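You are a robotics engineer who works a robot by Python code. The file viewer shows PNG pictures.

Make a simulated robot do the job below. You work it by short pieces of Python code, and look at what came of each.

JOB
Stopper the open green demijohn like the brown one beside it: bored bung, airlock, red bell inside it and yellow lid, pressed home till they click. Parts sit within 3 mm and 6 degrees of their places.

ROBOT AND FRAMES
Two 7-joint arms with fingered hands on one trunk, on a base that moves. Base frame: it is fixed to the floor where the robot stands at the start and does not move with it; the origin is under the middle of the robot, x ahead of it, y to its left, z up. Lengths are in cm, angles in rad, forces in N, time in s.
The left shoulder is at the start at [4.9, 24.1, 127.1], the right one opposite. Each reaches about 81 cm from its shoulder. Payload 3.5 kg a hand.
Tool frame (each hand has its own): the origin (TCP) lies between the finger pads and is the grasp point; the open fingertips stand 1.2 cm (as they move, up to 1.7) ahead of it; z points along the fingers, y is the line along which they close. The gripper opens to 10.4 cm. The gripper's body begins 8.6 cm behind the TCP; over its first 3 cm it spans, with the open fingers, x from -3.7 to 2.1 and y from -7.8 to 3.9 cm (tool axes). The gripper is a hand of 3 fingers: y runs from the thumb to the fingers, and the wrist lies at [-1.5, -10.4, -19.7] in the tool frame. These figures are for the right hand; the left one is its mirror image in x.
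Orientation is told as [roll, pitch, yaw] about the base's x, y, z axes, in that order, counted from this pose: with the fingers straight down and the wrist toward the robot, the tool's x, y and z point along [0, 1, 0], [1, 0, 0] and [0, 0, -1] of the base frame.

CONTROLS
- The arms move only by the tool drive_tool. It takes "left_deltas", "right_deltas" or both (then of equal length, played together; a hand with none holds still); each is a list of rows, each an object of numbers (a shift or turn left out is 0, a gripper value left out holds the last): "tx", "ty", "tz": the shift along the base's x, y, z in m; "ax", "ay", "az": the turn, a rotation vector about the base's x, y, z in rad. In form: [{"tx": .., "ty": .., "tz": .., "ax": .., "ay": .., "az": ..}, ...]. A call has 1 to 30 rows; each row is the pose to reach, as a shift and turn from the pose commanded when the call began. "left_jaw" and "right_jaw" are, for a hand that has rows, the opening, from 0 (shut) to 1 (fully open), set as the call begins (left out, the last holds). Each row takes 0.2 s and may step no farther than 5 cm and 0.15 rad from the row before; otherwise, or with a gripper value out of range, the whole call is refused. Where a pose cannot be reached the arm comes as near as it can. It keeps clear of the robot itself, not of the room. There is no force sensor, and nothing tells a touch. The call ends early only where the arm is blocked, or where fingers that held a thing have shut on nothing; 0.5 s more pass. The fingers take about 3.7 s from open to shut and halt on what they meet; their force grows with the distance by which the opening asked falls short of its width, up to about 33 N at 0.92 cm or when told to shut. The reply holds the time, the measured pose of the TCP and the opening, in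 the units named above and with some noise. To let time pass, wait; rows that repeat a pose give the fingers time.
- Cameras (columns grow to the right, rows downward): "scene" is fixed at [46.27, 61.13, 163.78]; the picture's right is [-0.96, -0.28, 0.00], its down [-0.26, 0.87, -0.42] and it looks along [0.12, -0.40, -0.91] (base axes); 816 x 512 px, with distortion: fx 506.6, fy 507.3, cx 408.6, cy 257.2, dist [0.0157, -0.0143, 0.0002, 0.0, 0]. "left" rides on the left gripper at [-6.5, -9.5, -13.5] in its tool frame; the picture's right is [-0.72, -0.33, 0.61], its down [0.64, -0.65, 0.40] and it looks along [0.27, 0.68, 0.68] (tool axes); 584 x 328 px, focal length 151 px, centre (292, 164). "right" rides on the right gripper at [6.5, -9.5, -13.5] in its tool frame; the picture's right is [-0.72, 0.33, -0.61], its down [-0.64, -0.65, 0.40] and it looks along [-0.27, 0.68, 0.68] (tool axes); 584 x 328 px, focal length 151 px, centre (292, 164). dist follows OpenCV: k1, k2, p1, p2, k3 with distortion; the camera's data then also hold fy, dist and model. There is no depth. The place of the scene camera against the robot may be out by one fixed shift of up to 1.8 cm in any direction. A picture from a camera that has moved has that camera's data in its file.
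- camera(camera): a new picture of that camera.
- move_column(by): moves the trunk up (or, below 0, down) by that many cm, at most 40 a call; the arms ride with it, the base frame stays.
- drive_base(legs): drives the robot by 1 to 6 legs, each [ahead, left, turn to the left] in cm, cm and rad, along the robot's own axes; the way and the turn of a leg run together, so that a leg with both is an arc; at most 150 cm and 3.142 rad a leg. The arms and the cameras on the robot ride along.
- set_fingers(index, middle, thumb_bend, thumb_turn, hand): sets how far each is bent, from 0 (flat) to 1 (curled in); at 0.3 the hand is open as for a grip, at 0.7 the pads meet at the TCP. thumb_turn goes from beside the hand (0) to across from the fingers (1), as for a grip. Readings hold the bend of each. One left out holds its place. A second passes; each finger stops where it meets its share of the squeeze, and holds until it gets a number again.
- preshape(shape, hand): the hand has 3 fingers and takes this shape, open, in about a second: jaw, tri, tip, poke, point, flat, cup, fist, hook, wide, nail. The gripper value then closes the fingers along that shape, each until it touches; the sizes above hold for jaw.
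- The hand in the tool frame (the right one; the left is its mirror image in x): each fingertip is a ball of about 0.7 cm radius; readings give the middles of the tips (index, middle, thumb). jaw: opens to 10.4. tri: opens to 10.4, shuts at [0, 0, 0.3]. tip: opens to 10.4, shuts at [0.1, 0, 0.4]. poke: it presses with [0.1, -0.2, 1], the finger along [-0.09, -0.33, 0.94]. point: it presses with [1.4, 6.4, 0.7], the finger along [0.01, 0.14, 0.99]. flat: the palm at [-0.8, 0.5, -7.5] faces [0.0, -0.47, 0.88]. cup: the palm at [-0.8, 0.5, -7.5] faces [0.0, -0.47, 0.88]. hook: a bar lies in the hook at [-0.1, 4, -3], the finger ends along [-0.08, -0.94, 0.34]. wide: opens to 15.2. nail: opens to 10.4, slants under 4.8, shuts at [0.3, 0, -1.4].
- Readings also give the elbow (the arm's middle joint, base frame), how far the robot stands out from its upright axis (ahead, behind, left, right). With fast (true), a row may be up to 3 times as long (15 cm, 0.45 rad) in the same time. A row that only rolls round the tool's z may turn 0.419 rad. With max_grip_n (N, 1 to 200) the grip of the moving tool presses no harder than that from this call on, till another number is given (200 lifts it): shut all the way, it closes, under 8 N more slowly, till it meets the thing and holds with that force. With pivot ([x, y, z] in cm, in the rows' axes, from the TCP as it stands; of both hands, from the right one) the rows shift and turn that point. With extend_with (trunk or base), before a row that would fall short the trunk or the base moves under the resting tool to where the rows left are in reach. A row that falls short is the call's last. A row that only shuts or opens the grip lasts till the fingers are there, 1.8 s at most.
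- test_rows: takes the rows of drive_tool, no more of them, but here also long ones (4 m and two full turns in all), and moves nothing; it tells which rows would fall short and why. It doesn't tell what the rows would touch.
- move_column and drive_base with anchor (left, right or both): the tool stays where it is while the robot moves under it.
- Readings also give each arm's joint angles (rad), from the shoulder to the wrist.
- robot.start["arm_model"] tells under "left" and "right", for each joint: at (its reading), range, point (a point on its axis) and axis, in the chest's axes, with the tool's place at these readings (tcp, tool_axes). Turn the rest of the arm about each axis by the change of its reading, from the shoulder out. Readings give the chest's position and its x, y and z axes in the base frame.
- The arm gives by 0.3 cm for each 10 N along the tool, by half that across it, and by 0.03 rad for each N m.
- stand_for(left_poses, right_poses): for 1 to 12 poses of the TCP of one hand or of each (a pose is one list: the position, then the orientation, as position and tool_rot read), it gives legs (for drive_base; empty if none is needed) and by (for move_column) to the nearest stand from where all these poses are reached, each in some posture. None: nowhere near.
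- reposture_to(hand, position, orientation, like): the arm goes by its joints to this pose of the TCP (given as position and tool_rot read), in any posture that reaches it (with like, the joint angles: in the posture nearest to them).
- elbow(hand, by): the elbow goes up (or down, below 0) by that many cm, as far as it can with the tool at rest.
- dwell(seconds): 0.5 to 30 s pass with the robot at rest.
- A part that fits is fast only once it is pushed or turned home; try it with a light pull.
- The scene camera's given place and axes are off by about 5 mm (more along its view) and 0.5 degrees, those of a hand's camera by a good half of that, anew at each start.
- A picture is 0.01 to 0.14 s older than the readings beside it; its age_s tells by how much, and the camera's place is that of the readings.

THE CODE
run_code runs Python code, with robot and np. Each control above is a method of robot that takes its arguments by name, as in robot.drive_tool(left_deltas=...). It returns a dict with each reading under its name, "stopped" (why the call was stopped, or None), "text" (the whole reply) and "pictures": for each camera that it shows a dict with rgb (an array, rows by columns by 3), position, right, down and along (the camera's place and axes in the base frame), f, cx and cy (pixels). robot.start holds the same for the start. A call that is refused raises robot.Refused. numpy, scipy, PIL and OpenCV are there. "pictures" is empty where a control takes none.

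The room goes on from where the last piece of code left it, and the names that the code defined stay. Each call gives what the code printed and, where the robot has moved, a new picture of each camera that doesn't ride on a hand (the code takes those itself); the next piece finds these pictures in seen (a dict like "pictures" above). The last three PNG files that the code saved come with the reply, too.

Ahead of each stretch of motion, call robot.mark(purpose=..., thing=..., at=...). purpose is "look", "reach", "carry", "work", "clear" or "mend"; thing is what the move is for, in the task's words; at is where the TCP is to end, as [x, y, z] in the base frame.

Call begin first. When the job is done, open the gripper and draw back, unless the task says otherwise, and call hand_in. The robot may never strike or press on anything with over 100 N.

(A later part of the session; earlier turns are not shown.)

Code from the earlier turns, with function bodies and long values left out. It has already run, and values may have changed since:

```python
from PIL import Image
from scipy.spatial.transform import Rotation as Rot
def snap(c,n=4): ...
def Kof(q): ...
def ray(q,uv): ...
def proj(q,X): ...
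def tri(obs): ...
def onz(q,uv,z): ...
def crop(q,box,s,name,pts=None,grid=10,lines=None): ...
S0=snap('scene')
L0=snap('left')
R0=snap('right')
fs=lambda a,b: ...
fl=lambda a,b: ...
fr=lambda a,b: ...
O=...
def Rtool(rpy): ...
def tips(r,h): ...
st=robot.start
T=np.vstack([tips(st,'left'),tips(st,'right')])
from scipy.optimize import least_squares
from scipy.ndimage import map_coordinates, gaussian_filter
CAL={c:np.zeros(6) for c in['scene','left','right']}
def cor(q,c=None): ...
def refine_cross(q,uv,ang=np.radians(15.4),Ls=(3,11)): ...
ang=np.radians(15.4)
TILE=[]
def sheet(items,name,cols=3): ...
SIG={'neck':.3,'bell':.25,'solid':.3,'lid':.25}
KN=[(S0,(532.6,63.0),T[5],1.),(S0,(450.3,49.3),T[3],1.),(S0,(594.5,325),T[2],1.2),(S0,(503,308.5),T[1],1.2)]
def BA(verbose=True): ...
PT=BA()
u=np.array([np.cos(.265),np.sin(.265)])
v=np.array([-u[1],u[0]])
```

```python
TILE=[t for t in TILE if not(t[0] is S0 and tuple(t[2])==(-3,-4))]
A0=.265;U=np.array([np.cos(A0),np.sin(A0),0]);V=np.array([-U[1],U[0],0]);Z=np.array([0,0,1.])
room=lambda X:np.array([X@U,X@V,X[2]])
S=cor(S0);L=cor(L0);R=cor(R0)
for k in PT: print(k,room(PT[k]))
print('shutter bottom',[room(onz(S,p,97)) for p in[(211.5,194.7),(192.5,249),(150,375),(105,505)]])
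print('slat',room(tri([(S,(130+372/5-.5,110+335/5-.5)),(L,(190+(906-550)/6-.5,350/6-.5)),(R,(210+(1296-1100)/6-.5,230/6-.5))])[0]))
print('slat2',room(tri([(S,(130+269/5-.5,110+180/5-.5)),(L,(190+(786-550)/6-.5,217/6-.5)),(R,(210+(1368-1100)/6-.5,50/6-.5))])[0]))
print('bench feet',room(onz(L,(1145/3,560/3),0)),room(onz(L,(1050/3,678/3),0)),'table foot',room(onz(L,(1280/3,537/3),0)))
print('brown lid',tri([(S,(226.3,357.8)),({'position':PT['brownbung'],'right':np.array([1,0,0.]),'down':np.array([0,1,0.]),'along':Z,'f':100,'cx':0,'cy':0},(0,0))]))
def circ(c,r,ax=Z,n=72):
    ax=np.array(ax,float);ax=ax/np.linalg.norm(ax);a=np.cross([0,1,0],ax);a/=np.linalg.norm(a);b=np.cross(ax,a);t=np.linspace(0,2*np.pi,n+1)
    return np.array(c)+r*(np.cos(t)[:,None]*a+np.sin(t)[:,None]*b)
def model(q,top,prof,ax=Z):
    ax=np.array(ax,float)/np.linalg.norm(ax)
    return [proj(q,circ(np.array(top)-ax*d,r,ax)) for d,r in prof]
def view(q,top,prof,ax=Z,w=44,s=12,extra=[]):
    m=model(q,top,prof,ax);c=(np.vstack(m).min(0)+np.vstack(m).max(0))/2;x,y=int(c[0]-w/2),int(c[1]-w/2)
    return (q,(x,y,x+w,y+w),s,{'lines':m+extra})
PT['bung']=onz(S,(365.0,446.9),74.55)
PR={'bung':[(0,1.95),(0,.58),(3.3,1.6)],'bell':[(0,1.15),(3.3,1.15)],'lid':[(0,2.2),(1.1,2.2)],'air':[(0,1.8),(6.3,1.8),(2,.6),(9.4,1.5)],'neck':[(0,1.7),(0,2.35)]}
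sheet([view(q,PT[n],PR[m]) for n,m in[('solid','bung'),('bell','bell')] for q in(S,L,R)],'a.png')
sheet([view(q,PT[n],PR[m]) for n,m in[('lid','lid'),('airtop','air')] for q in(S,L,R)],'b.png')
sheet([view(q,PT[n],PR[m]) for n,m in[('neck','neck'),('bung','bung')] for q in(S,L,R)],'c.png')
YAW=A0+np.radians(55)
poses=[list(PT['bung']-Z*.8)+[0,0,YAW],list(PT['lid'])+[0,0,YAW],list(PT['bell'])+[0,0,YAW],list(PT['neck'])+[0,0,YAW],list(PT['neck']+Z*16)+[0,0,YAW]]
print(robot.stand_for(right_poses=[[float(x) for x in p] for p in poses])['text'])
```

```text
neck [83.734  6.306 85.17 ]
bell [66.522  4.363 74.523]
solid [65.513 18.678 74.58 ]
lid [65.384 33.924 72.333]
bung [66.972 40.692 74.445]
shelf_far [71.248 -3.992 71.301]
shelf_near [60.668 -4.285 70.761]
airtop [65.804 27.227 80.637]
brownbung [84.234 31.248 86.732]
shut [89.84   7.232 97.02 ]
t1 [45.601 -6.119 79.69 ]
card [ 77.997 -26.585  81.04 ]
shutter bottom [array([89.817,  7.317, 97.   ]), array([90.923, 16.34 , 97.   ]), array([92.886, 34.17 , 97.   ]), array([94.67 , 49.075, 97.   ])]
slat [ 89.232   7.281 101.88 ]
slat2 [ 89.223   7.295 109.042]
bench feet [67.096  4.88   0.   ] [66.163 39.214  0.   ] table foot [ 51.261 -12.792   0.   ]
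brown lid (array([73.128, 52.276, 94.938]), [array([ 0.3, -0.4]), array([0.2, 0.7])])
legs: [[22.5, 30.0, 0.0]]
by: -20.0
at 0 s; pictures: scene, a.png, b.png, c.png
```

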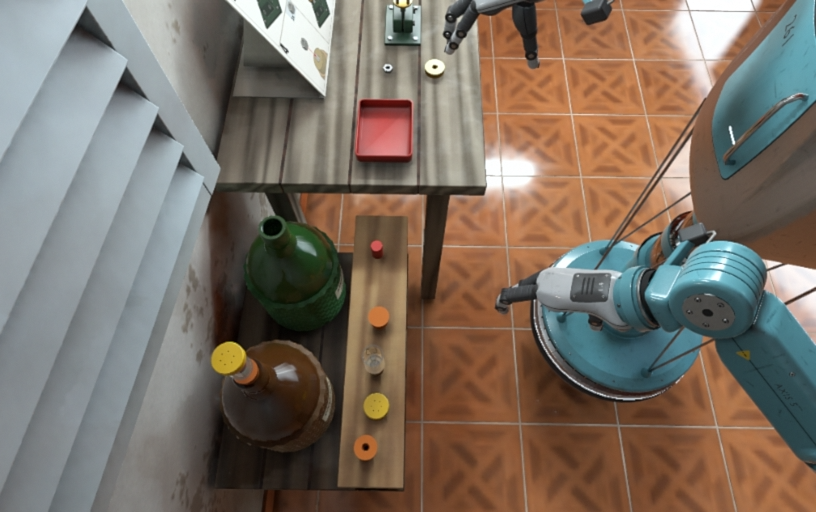

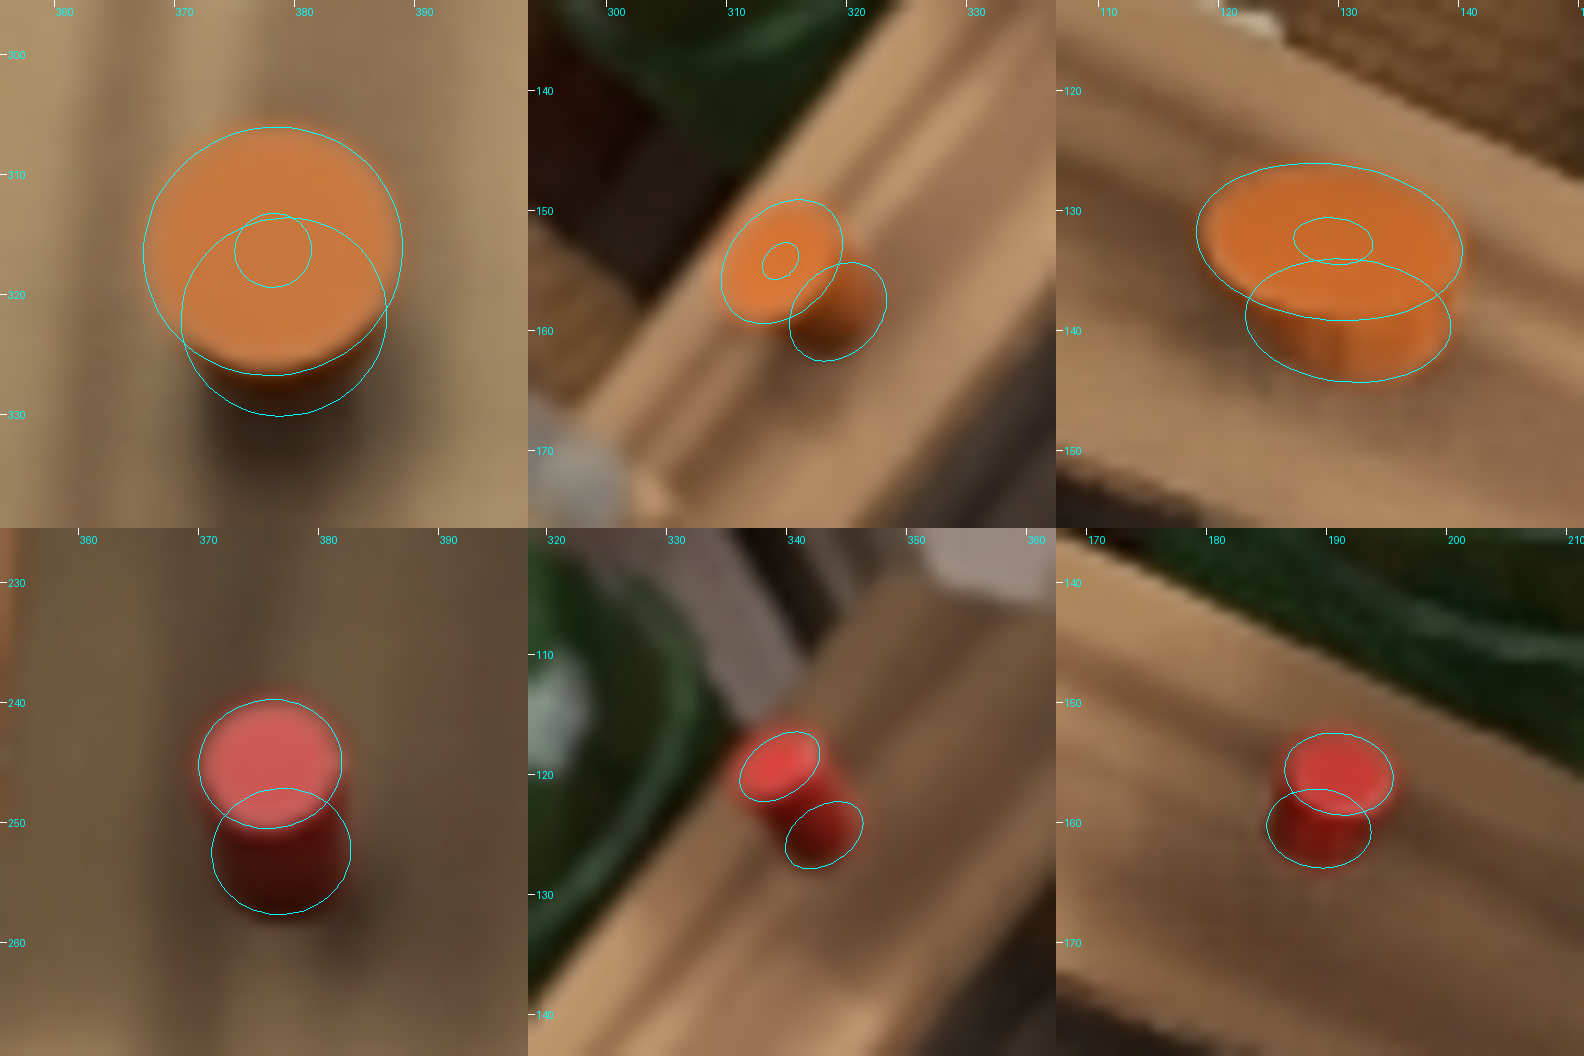

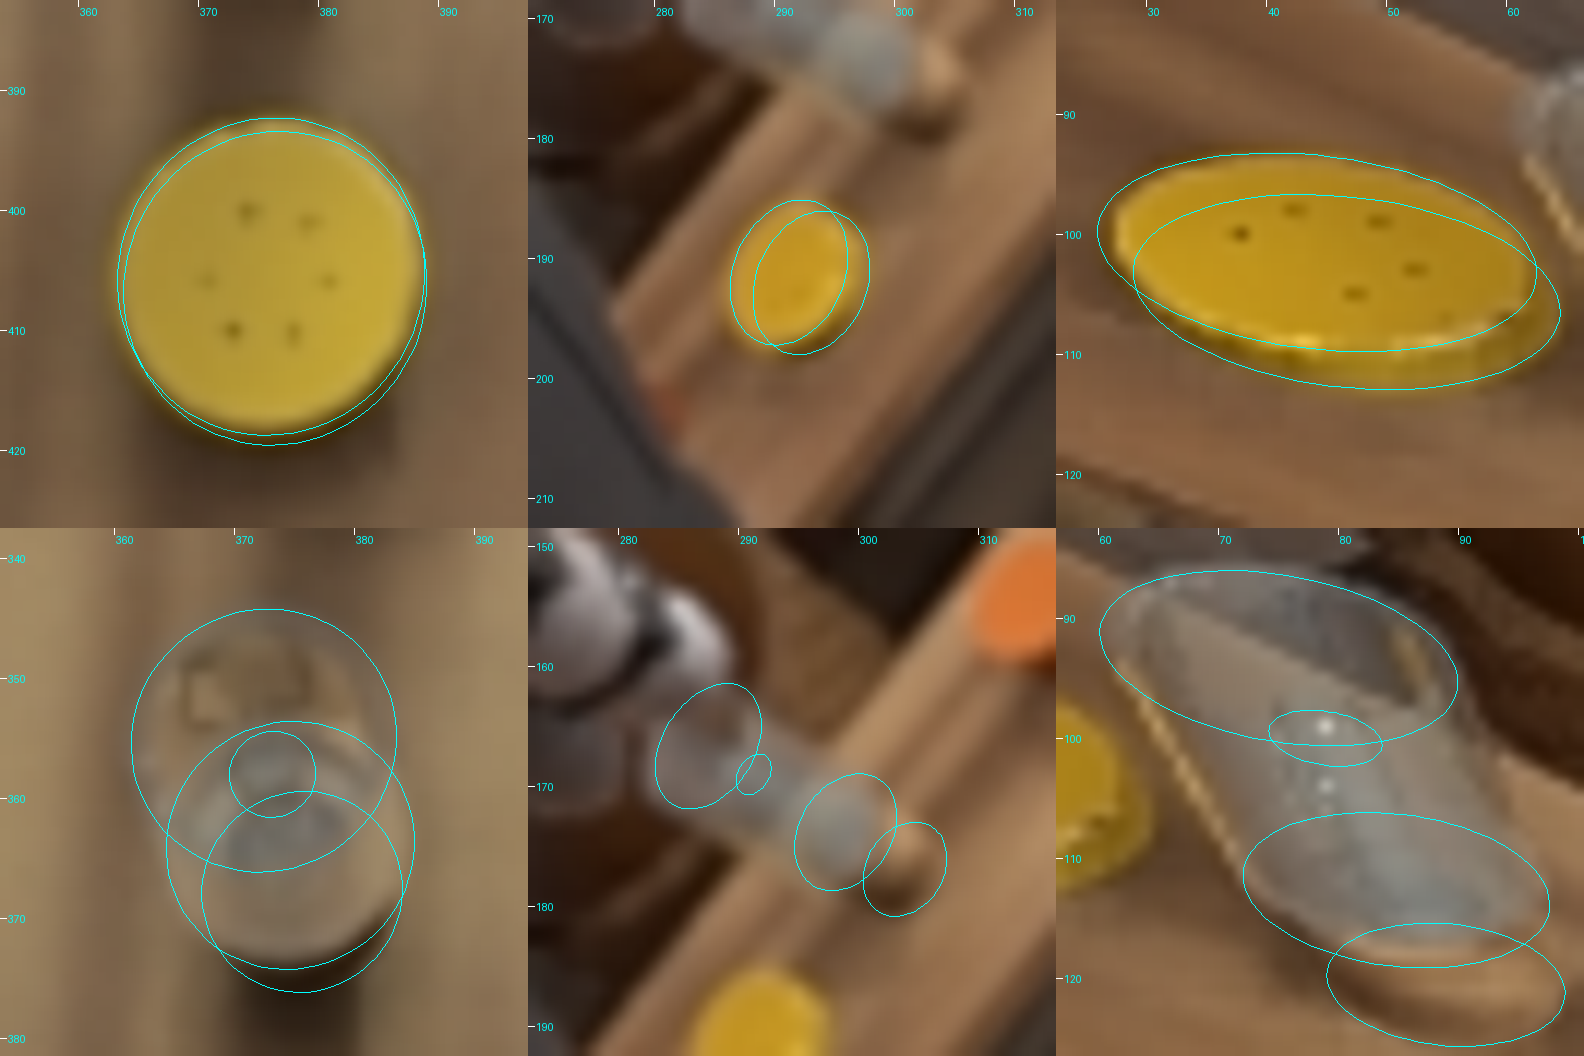

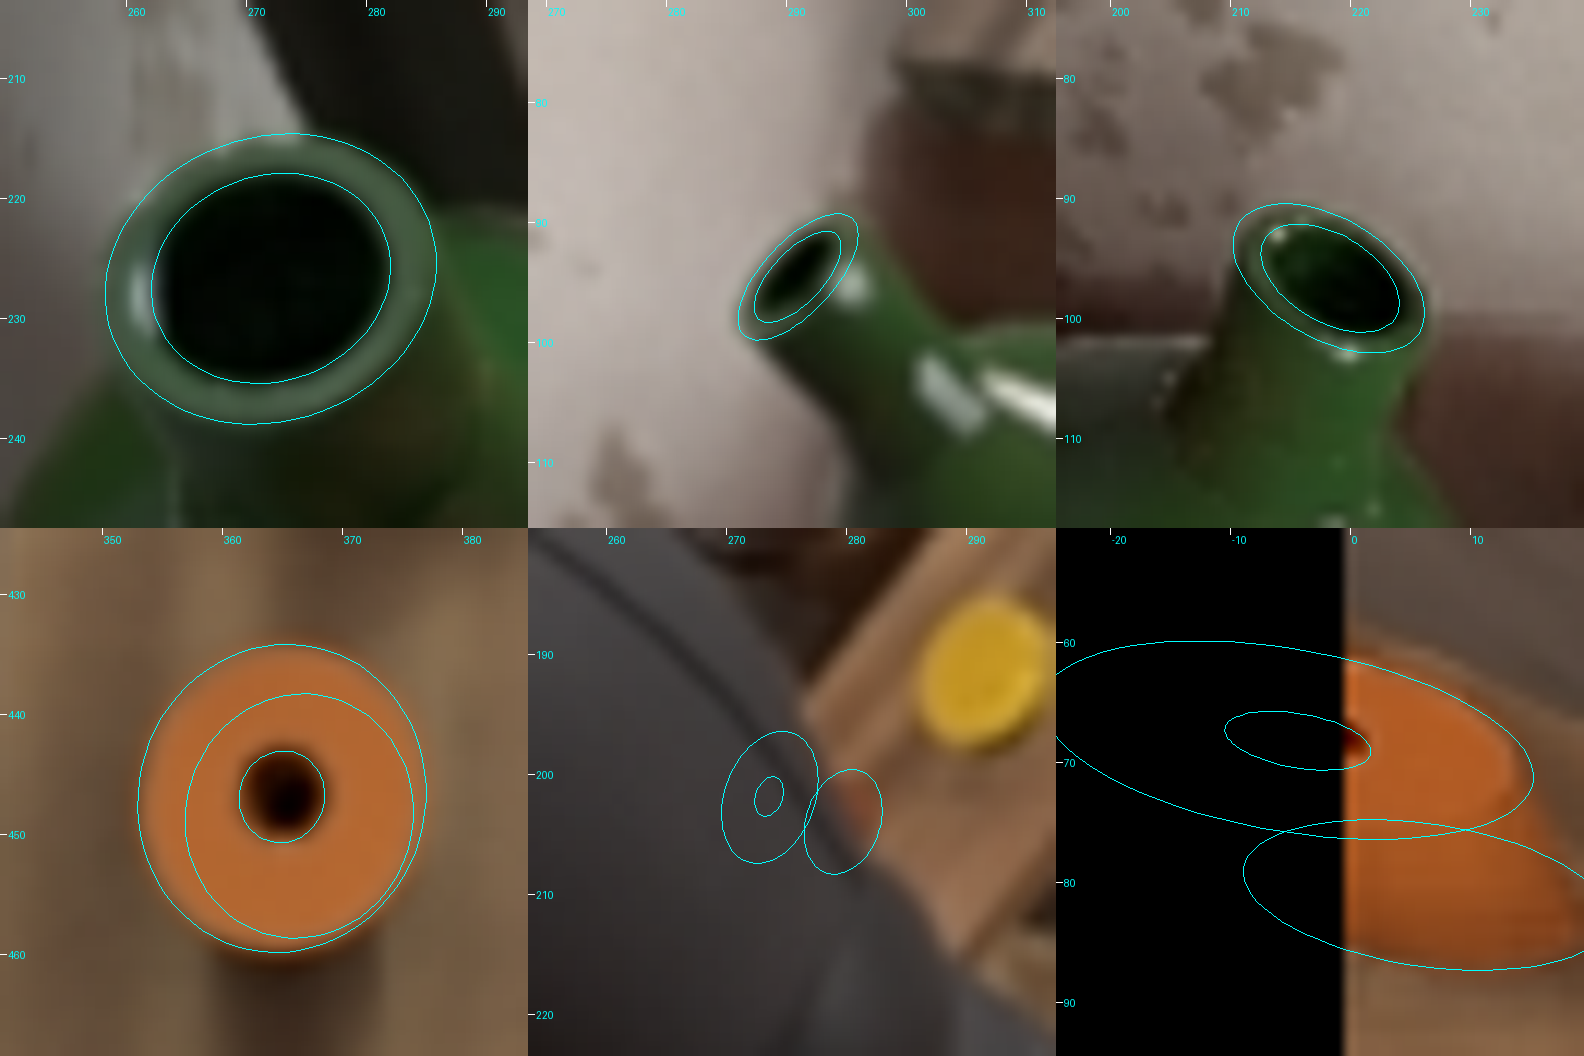

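```python
AM=robot.start['arm_model']
def fk(q,h='right'):
    m=AM[h];Rm=np.eye(3);t=np.zeros(3);pts=[]
    for i in range(7):
        p=np.array(m['point'][i]);a=np.array(m['axis'][i]);Ri=Rot.from_rotvec(a/np.linalg.norm(a)*(q[i]-m['at'][i])).as_matrix()
        pts.append(Rm@p+t);t=t+Rm@(p-Ri@p);Rm=Rm@Ri
    return Rm@np.array(m['tcp'])+t,Rm@np.array(m['tool_axes']).T,np.array(pts)
rg=np.array(AM['right']['range'])
def ik(p,Rt,base,dz=0,q0=None):
    Rb=Rot.from_euler('z',base[2]).as_matrix();C=Rb@np.array(st['chest axes']).T;c=np.r_[base[:2],0]+Rb@np.array([3.04,0,127.23+dz])
    pl=C.T@(p-c);Rl=C.T@Rt
    q0=np.array(AM['right']['at']) if q0 is None else q0
    def f(q):
        a,b,_=fk(q);return np.r_[a-pl,30*Rot.from_matrix(b@Rl.T).as_rotvec(),.05*((q-rg.mean(1))/np.ptp(rg,axis=1)*2)**3,.01*(q-q0)]
    s=least_squares(f,q0,bounds=(rg[:,0],rg[:,1]));P=fk(s.x)[2]@C.T+c
    return s.x,np.linalg.norm(s.fun[:6]),P
YN=A0+np.radians(65);YS=A0+np.radians(25)
for (bu,bv,hd,dz) in[(26,22,.44,0),(26,24,.40,-10),(29,26,.35,0)]:
    base=np.r_[(bu*U+bv*V)[:2],hd];print(base,dz);q=None
    for n,p,y in[('bung',PT['bung']-Z*.5,YS),('neck',PT['neck']+Z,YN),('air',PT['airtop']-Z*2,YS),('high',PT['neck']+Z*15,YN),('bell',PT['bell'],YN-.3),('lid',PT['lid'],YS)]:
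        q,e,P=ik(p,Rtool([0,0,y]),base,dz,q);print(' ',n,q.round(2),round(e,2),'elbow',room(P[3]).round(0))
```

```text
[19.33  28.042  0.44 ] 0
  bung [ 0.72 -0.16 -1.44  0.97  0.01 -0.98  1.22] 0.0 elbow [ 51.  10. 104.]
  neck [ 0.77  0.68 -0.76  1.26  1.35 -1.01 -0.78] 0.0 elbow [ 55. -15. 109.]
  air [ 0.36  0.25 -1.01  1.71 -0.09 -1.19  0.82] 0.0 elbow [46. -4. 99.]
  high [ 1.    0.83 -0.81  1.51  1.44 -1.2  -0.52] 0.0 elbow [ 57. -18. 116.]
  bell [ 0.1   0.84 -0.69  1.75  0.72 -0.58 -0.07] 0.0 elbow [ 41. -21. 106.]
  lid [ 0.49  0.04 -1.2   1.26 -0.16 -1.    1.05] 0.0 elbow [ 48.   3. 100.]
[18.807 29.972  0.4  ] -10
  bung [ 0.86 -0.02 -1.46  1.43  0.18 -1.29  1.19] 0.0 elbow [55.  7. 96.]
  neck [ 0.99  0.8  -0.88  1.4   1.47 -1.13 -0.64] 0.0 elbow [ 56. -16. 105.]
  air [ 0.68  0.39 -1.21  2.01  0.17 -1.47  1.  ] 0.0 elbow [52. -6. 94.]
  high [ 1.33  0.87 -0.98  1.48  1.62 -1.31 -0.48] 0.0 elbow [ 58. -18. 112.]
  bell [ 0.37  1.14 -0.91  2.04  0.79 -0.66  0.19] 0.0 elbow [ 44. -25. 104.]
  lid [ 0.59  0.16 -1.23  1.67  0.01 -1.32  0.99] 0.0 elbow [50.  1. 91.]
[21.178 32.688  0.35 ] 0
  bung [ 0.63 -0.08 -1.44  1.18 -0.06 -1.04  1.17] 0.0 elbow [ 51.   9. 102.]
  neck [ 0.76  0.68 -0.76  1.29  1.37 -1.04 -0.84] 0.0 elbow [ 55. -13. 109.]
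  air [ 0.25  0.28 -0.97  1.82 -0.11 -1.17  0.71] 0.0 elbow [43. -3. 98.]
  high [ 1.    0.83 -0.82  1.54  1.47 -1.23 -0.58] 0.0 elbow [ 56. -17. 115.]
  bell [ 0.12  0.9  -0.74  1.75  0.83 -0.54 -0.19] 0.0 elbow [ 41. -20. 107.]
  lid [ 0.37  0.09 -1.17  1.4  -0.21 -1.01  0.94] 0.0 elbow [46.  3. 98.]
at 0 s; pictures: none, as the robot has not moved
```

```python
fl_=lambda a:[float(x) for x in a]
def show(r,h='right'):
    global last
    last=r
    print('stopped',r['stopped'],'t',r.get('t'),'pos',r[h+'_position'],'rot',r[h+'_tool_rot'],'open',r[h+'_opening'])
    print(' tips',r[h+'_fingertips'],'bend',r[h+'_bend'],'\n q',r[h+'_joint angles'],'elbow',r[h+'_elbow'],'base',r['robot x, y, heading'],'chest',r['chest position'])
robot.mark(purpose='reach',thing='bored bung',at=fl_(PT['bung']-Z*.5))
r=robot.drive_base(legs=[[25.6,25.4,0.44]]);show(r);print(r['text'])
def snp(c,n=4):
    q=snap(c,n);q['cam']=c
    if c!='scene': q['cx']=291.5;q['cy']=163.5
    q['r']={k:v for k,v in last.items() if k not in('pictures','text')}
    return q
R1=snp('right');L1=snp('left');S1=snp('scene')
crop(cor(R1),(0,0,584,328),3,'a.png',grid=50,pts=proj(cor(R1),[PT[k] for k in['bung','lid','airtop','solid','bell','neck']]))
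crop(cor(L1),(0,0,584,328),3,'b.png',grid=50,pts=proj(cor(L1),[PT[k] for k in['bung','lid','airtop','solid','bell','neck']]))
```

```text
stopped None t 2.6 pos [62.32, 55.21, 109.6] rot [-0.001, 0.0, 0.432] open 10.38
 tips [[0.6, 5.82, 0.31], [-1.11, 5.95, 0.33], [-0.04, -5.93, 0.18]] bend [0.3, 0.3, 0.3, 0.97] 
 q [1.299, 0.017, -1.1, 1.651, 0.539, -1.873, 1.201] elbow [59.09, 24.65, 117.76] base [19.5, 30.37, 0.437] chest [21.84, 31.67, 127.24]
t: 2.6
left_position: [34.61, 76.93, 99.41]
left_tool_rot: [-0.001, 0.001, 0.43]
left_opening: 10.36
left_shape: jaw
left_bend: [0.3, 0.3, 0.3, 0.97]
left_fingertips: [[-0.55, 5.85, 0.33], [1.1, 5.95, 0.32], [0.0, -5.88, 0.2]]
left_joint angles: [-0.379, 0.873, 0.433, 2.503, 0.771, -1.405, 0.48]
left_elbow: [-1.63, 73.83, 109.33]
right_position: [62.32, 55.21, 109.6]
right_tool_rot: [-0.001, 0.0, 0.432]
right_opening: 10.38
right_shape: jaw
right_bend: [0.3, 0.3, 0.3, 0.97]
right_fingertips: [[0.6, 5.82, 0.31], [-1.11, 5.95, 0.33], [-0.04, -5.93, 0.18]]
right_joint angles: [1.299, 0.017, -1.1, 1.651, 0.539, -1.873, 1.201]
right_elbow: [59.09, 24.65, 117.76]
trunk travel left (down, up): [-36.6, 38.8]
robot x, y, heading: [19.5, 30.37, 0.437]
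stands out: [57.2, 24.0, 55.7, 30.4]
chest position: [21.84, 31.67, 127.24]
chest axes: [[0.9057, 0.4162, -0.0808], [-0.4176, 0.9086, -0.0004], [0.0732, 0.0341, 0.9967]]
at 3 s; pictures: scene, a.png, b.png
```

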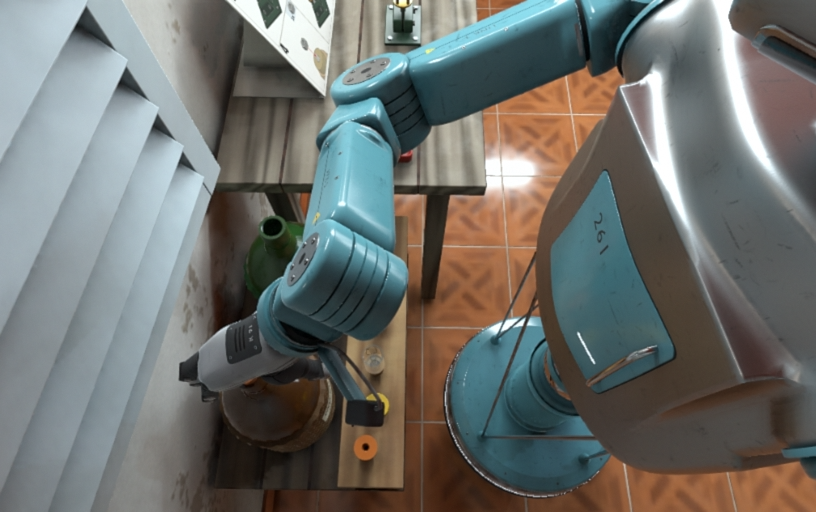

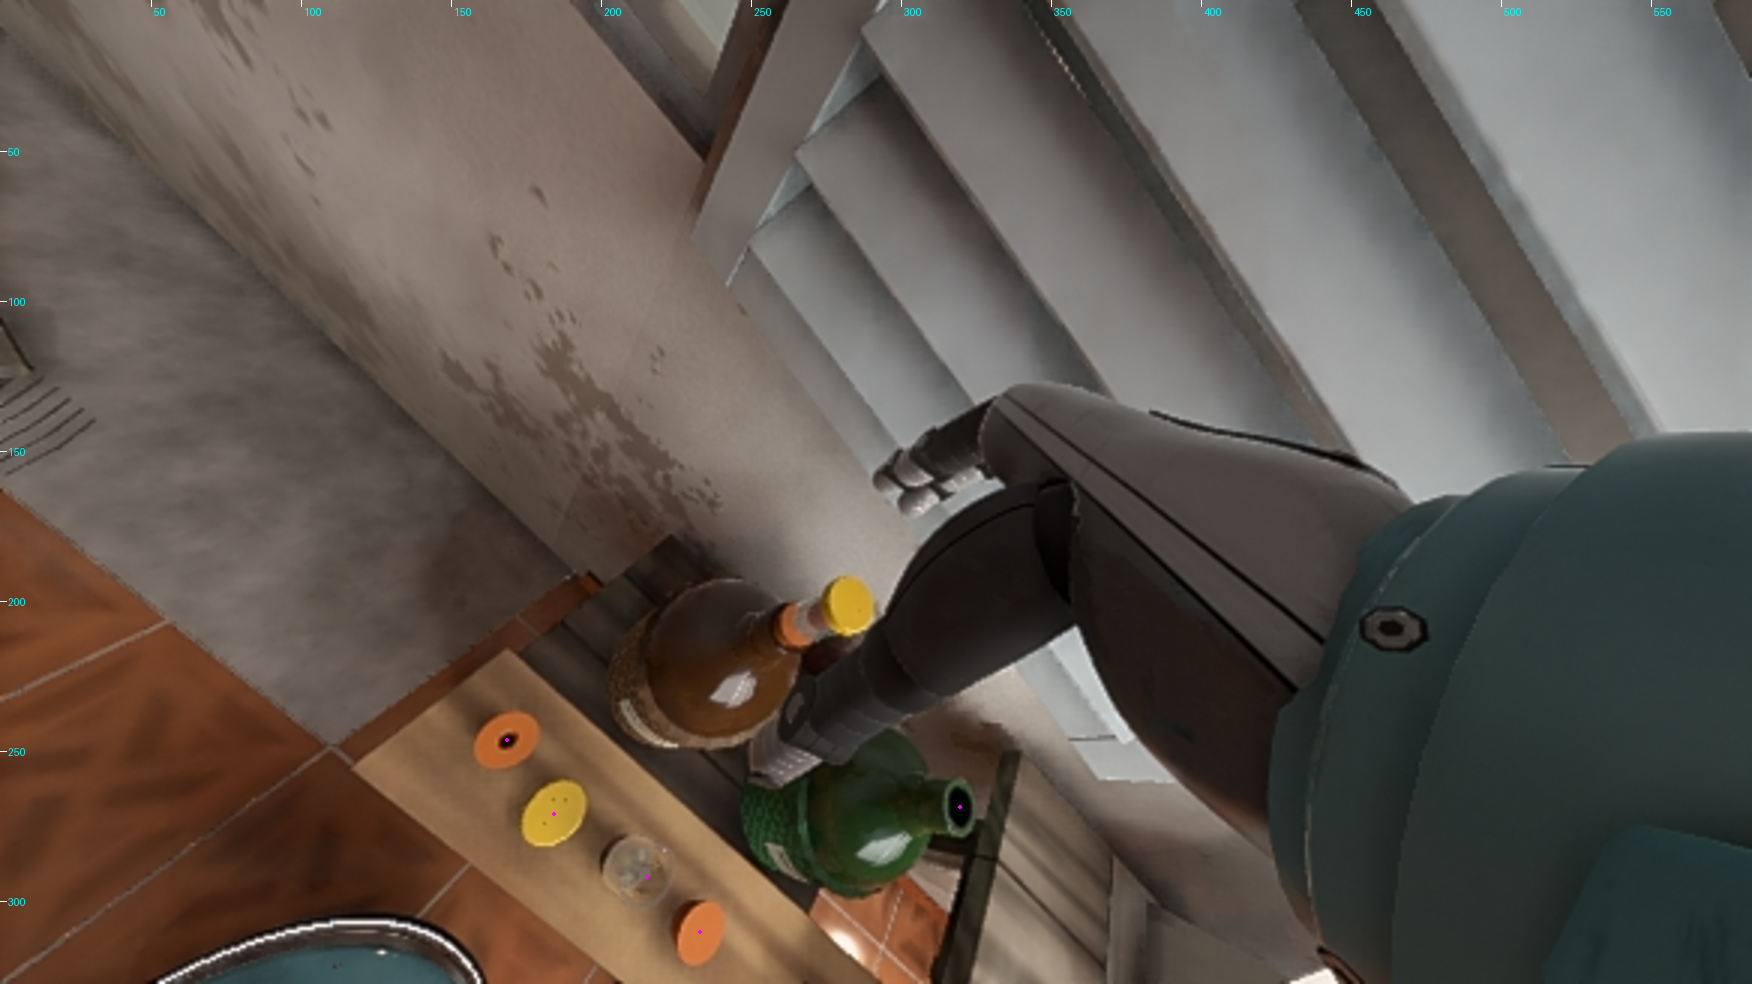

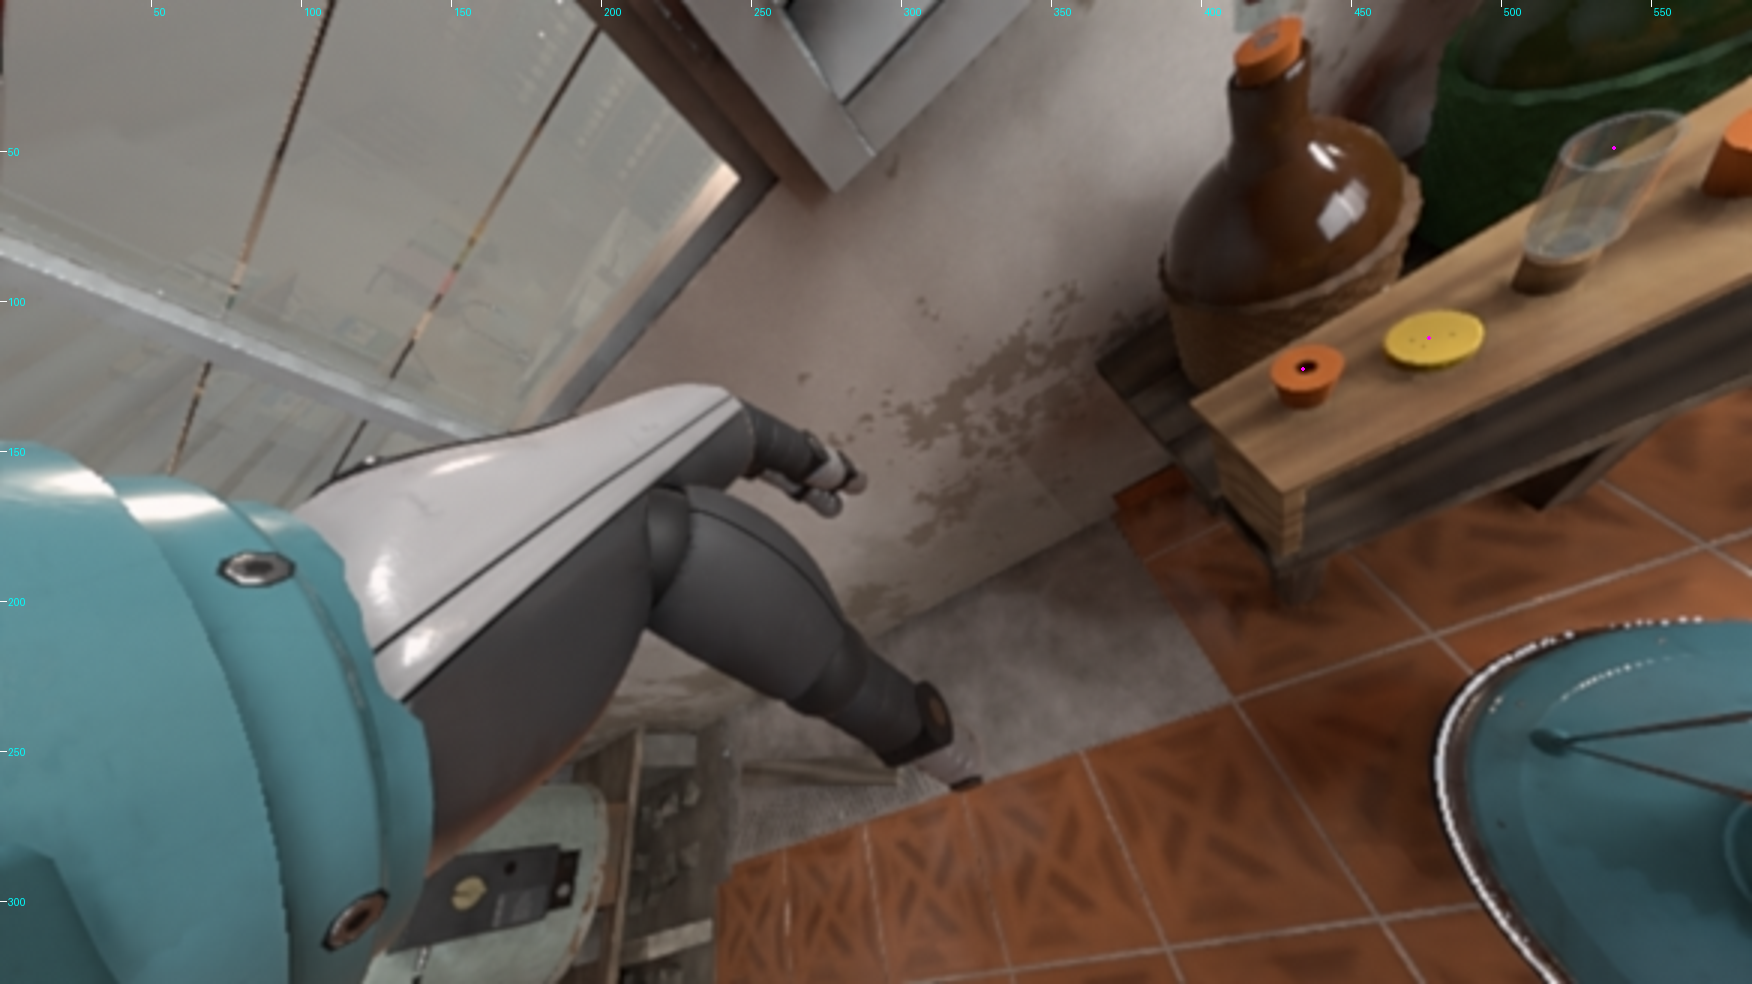

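```python
from scipy.interpolate import BSpline
CMD={'p':np.array(last['right_position'],float),'R':Rot.from_euler('xyz',last['right_tool_rot'])}
def plan(pts,rpy=None,vmax=4.4,n=None,turn=(0,1)):
    P=np.vstack([CMD['p']]+[np.array(p,float) for p in pts]);k=min(2,len(P)-1)
    kn=np.r_[[0]*k,np.linspace(0,1,len(P)-k+1),[1]*k];C=BSpline(kn,P,k)(np.linspace(0,1,600))
    s=np.r_[0,np.cumsum(np.linalg.norm(np.diff(C,axis=0),axis=1))]+np.linspace(0,1e-6,600)
    R1_=CMD['R'] if rpy is None else (rpy if isinstance(rpy,Rot) else Rot.from_euler('xyz',rpy))
    rv=(R1_*CMD['R'].inv()).as_rotvec()
    for N in ([n] if n else range(2,31)):
        t=(np.arange(N)+.5)/N;w=np.minimum(1,np.minimum(t/.2,(1-t)/.3));f=np.cumsum(w)/w.sum()
        g=np.clip((f-turn[0])/(turn[1]-turn[0]),0,1)
        if np.diff(np.r_[0,f]).max()*s[-1]<=vmax and np.diff(np.r_[0,g]).max()*np.linalg.norm(rv)<=.14: break
    X=np.stack([np.interp(f*s[-1],s,C[:,i]) for i in range(3)],1)
    rows=[dict(zip(['tx','ty','tz','ax','ay','az'],fl_(np.r_[(x-CMD['p'])/100,rv*gi]))) for x,gi in zip(X,g)]
    return rows,X,R1_
def go(pts,rpy=None,jaw=None,vmax=4.4,n=None,turn=(0,1),hold=0,**kw):
    rows,X,R1_=plan(pts,rpy,vmax,n,turn);rows+=[rows[-1]]*hold
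    if jaw is not None: kw['right_jaw']=float(jaw/10.4)
    r=robot.drive_tool(right_deltas=rows,**kw)
    CMD['p']=X[-1].copy();CMD['R']=R1_
    show(r);print(' rows',len(rows),'meas-cmd',(np.array(r['right_position'])-CMD['p']).round(2),(Rot.from_euler('xyz',r['right_tool_rot'])*R1_.inv()).as_rotvec().round(3))
    if r['stopped']: print(r['text'])
    return r
YB=0.60
b=PT['bung'];print(b)
path=[b+Z*26,b+Z*4]
t=robot.test_rows(right_deltas=plan([b+Z*26,b-Z*.5],[0,0,YB])[0]);print(t['text'])
```

```text
[53.765 56.849 74.55 ]
every row is in reach
right fingertips at the last pose, as now bent (base frame): [[58.2, 60.6, 73.8], [59.3, 59.2, 73.7], [48.9, 53.5, 73.9]]
at 3 s; pictures: scene
```

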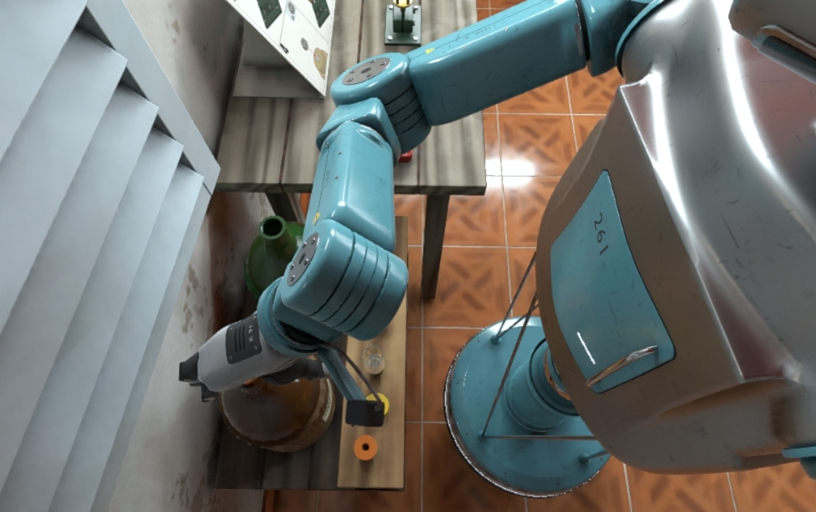

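```python
robot.mark(purpose='reach',thing='bored bung',at=fl_(b))
r=go([b+Z*26,b+Z*4],[0,0,YB],jaw=6.0)
R2=snp('right');L2=snp('left');S2=snp('scene')
crop(cor(R2),(0,0,584,328),3,'a.png',grid=50,pts=proj(cor(R2),[PT[k] for k in['bung','lid','airtop','solid','bell','neck']]+list(tips(last,'right'))))
crop(cor(L2),(370,0,584,160),7,'b.png',grid=10,pts=proj(cor(L2),[PT[k] for k in['bung','lid','airtop']]+list(tips(last,'right'))))
```

```text
stopped None t 5.2 pos [53.81, 56.95, 78.49] rot [-0.003, 0.001, 0.598] open 6.13
 tips [[0.6, 3.73, 0.44], [-1.08, 3.67, 0.41], [-0.04, -3.79, 0.3]] bend [0.47, 0.47, 0.46, 1.0] 
 q [0.887, -0.047, -1.627, 1.267, 0.175, -1.21, 1.447] elbow [51.46, 23.36, 105.83] base [19.52, 30.41, 0.437] chest [21.86, 31.66, 127.22]
 rows 11 meas-cmd [ 0.04  0.1  -0.06] [-0.003 -0.001 -0.002]
at 5 s; pictures: scene, a.png, b.png
```

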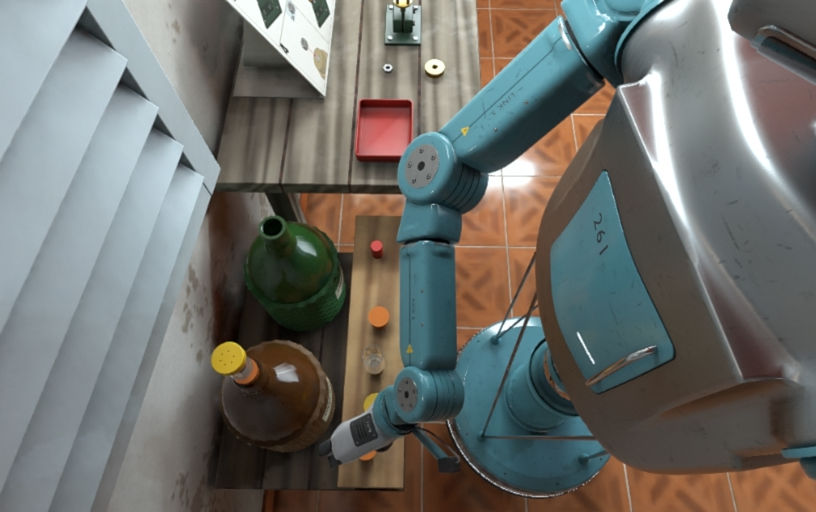

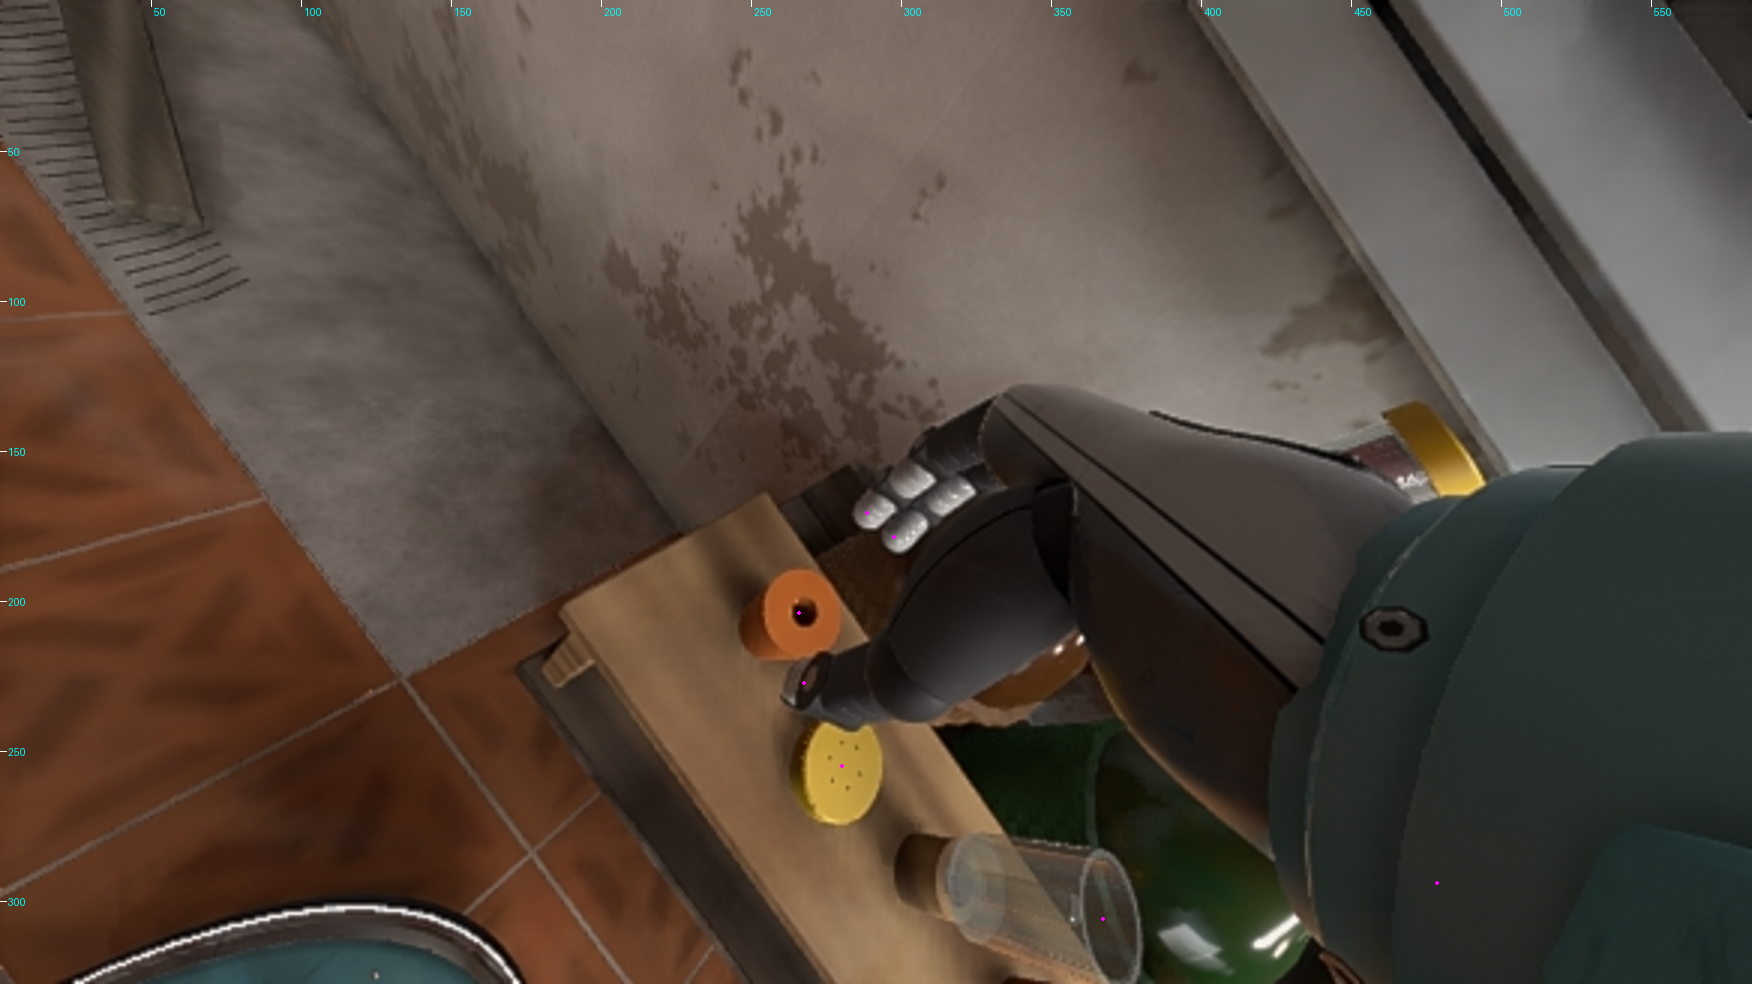

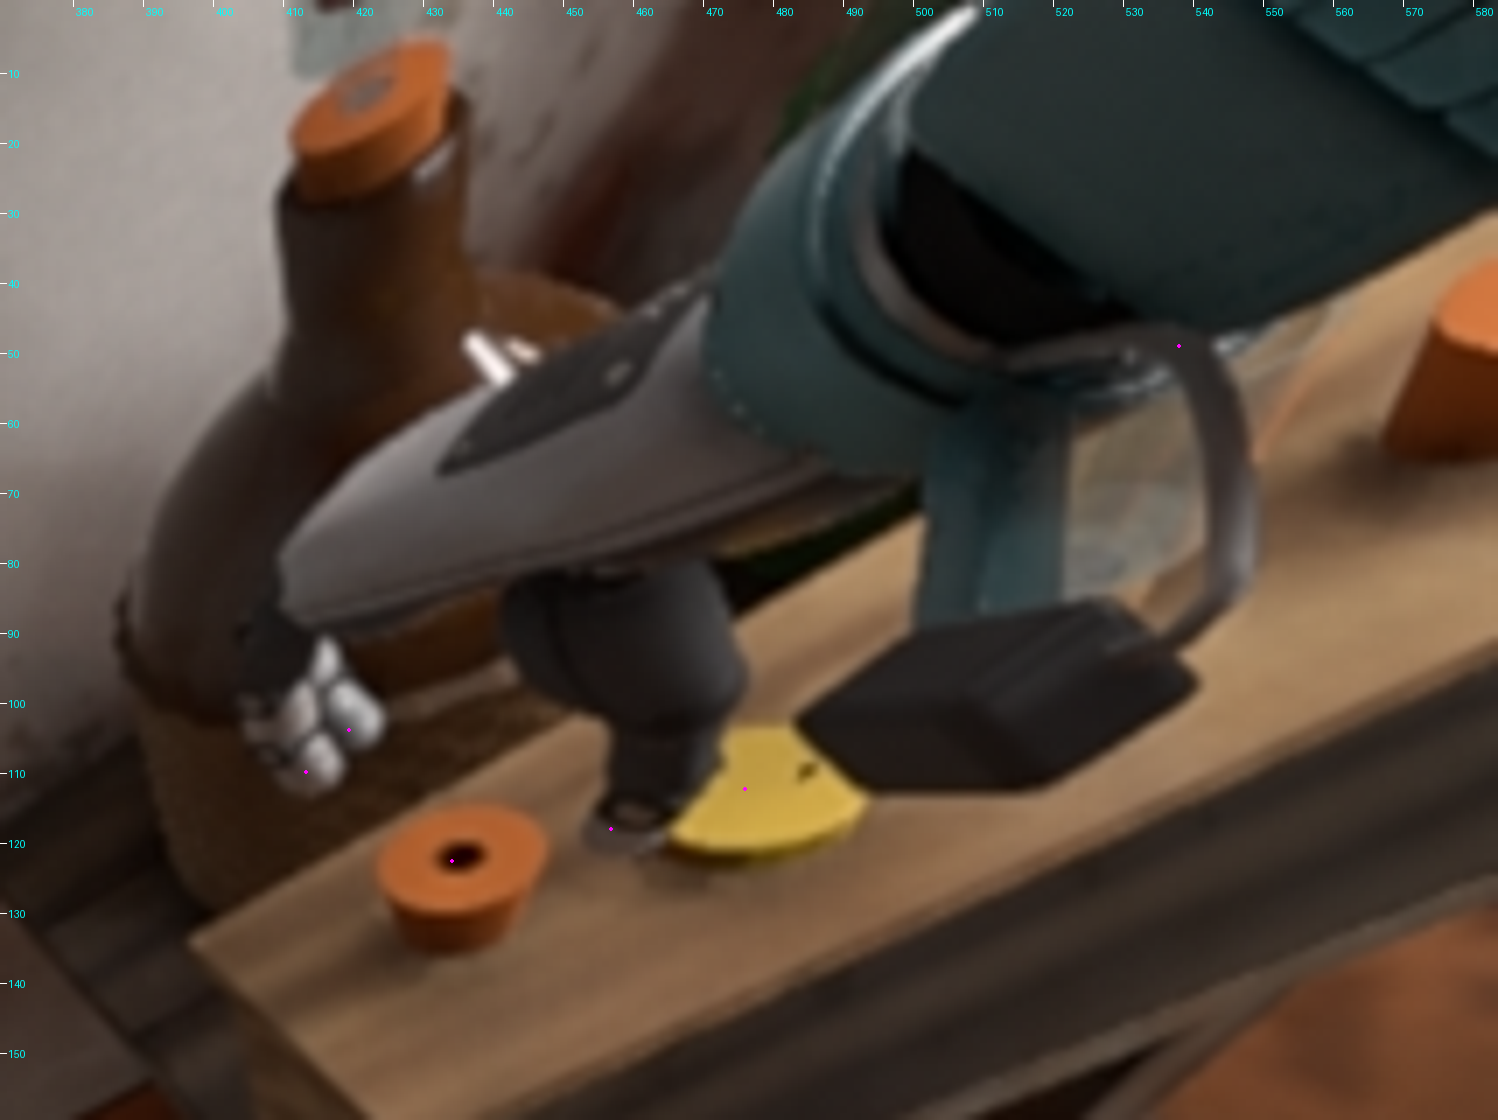

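```python
def edge_at(img,p,n,w):
    ss=np.arange(-w,w+.01,.125);pp=p+ss[:,None]*n
    v=np.stack([map_coordinates(img[...,c],[pp[:,1],pp[:,0]],order=3,mode='nearest',prefilter=False) for c in range(3)],1)
    g=np.linalg.norm(np.gradient(v,ss,axis=0),axis=1);k=g.argmax()
    if k in(0,len(ss)-1): return None,0
    d=.5*(g[k-1]-g[k+1])/(g[k-1]-2*g[k]+g[k+1]-1e-9)
    return p+n*(ss[k]+d*.125),g[k]
def fitcirc(q0,c,r,w=2.0,fixr=False,mask=None,gmin=4,its=3,ax=Z):
    q=cor(q0);img=q['rgb'].astype(float);c=np.array(c,float);H,W=img.shape[:2]
    for it in range(its):
        P=proj(q,circ(c,r,ax,n=60));T_=np.roll(P[:-1],-1,0)-np.roll(P[:-1],1,0);E=[]
        for p,t in zip(P[:-1],T_):
            if not(1<p[0]<W-2 and 1<p[1]<H-2) or (mask and not mask(p)): continue
            e,g=edge_at(img,p,np.array([-t[1],t[0]])/np.linalg.norm(t),w if it==0 else min(w,1.25))
            if e is not None and g>gmin:E.append(e)
        X=np.array([onz(q,e,c[2])[:2] for e in E])
        sc=np.linalg.norm(c-q['position'])/q['f']*.2
        s=least_squares(lambda x:np.linalg.norm(X-x[:2],axis=1)-(r if fixr else x[2]),np.r_[c[:2],r],loss='cauchy',f_scale=sc)
        c=np.r_[s.x[:2],c[2]];r=r if fixr else s.x[2]
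    return dict(c=c,r=r,uv=proj(q,c)[0],E=np.array(E),q=q,mad=np.median(np.abs(s.fun)))
def fview(f,w=44,s=9):
    v=view(f['q'],f['c'],[(0,f['r'])],w=w,s=s);v[3]['pts']=f['E'];return v
items=[];NM={}
for k in['S0','L0','R0','S1','L1','R1','S2','L2','R2']: NM[id(globals()[k])]=k
def addobs(n,qs,r,c=None,reset=False,**kw):
    if reset or n not in O: O[n]=[]
    for q in qs:
        f=fitcirc(q,PT[n] if c is None else c,r,**kw);print(n,NM.get(id(q)),f['c'],round(f['r'],3),len(f['E']),round(f['mad'],3))
        O[n]=[o for o in O[n] if o[0] is not q]+[(q,f['uv'])];items.append(fview(f))
addobs('bung',[S0,L1,R1,R2],1.87,c=PT['bung']+[.1,-.1,0],reset=True)
addobs('solid',[S0,R0,R1,L0],1.87,reset=True)
addobs('neck',[S0,R0,R1],1.65,reset=True,w=1.25)
addobs('bell',[S0,R0],1.13,w=1.25)
sheet(items,'a.png',4)
sheet([(R2,(240,182,290,232),14),(R2,(255,232,305,282),14)],'b.png')
sheet([(R2,(295,268,390,328),9),(L1,(495,30,570,105),9)],'c.png')
```

```text
bung S0 [53.744 56.856 74.55 ] 1.908 60 0.01
bung L1 [53.779 56.666 74.55 ] 1.943 52 0.016
bung R1 [53.829 56.831 74.55 ] 1.922 60 0.012
bung R2 [54.04  56.784 74.55 ] 1.93 55 0.02
solid S0 [58.389 35.136 74.58 ] 1.915 60 0.02
solid R0 [58.383 35.154 74.58 ] 1.903 59 0.02
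solid R1 [58.416 35.063 74.58 ] 1.905 60 0.023
solid L0 [58.356 35.249 74.58 ] 1.868 46 0.016
neck S0 [79.202 28.046 85.17 ] 1.714 60 0.022
neck R0 [79.269 27.8   85.17 ] 1.688 51 0.082
neck R1 [79.259 28.011 85.17 ] 1.669 60 0.034
bell S0 [63.039 21.662 74.523] 1.095 60 0.016
bell R0 [63.071 21.55  74.523] 1.14 60 0.025
at 5 s; pictures: a.png, b.png, c.png
```

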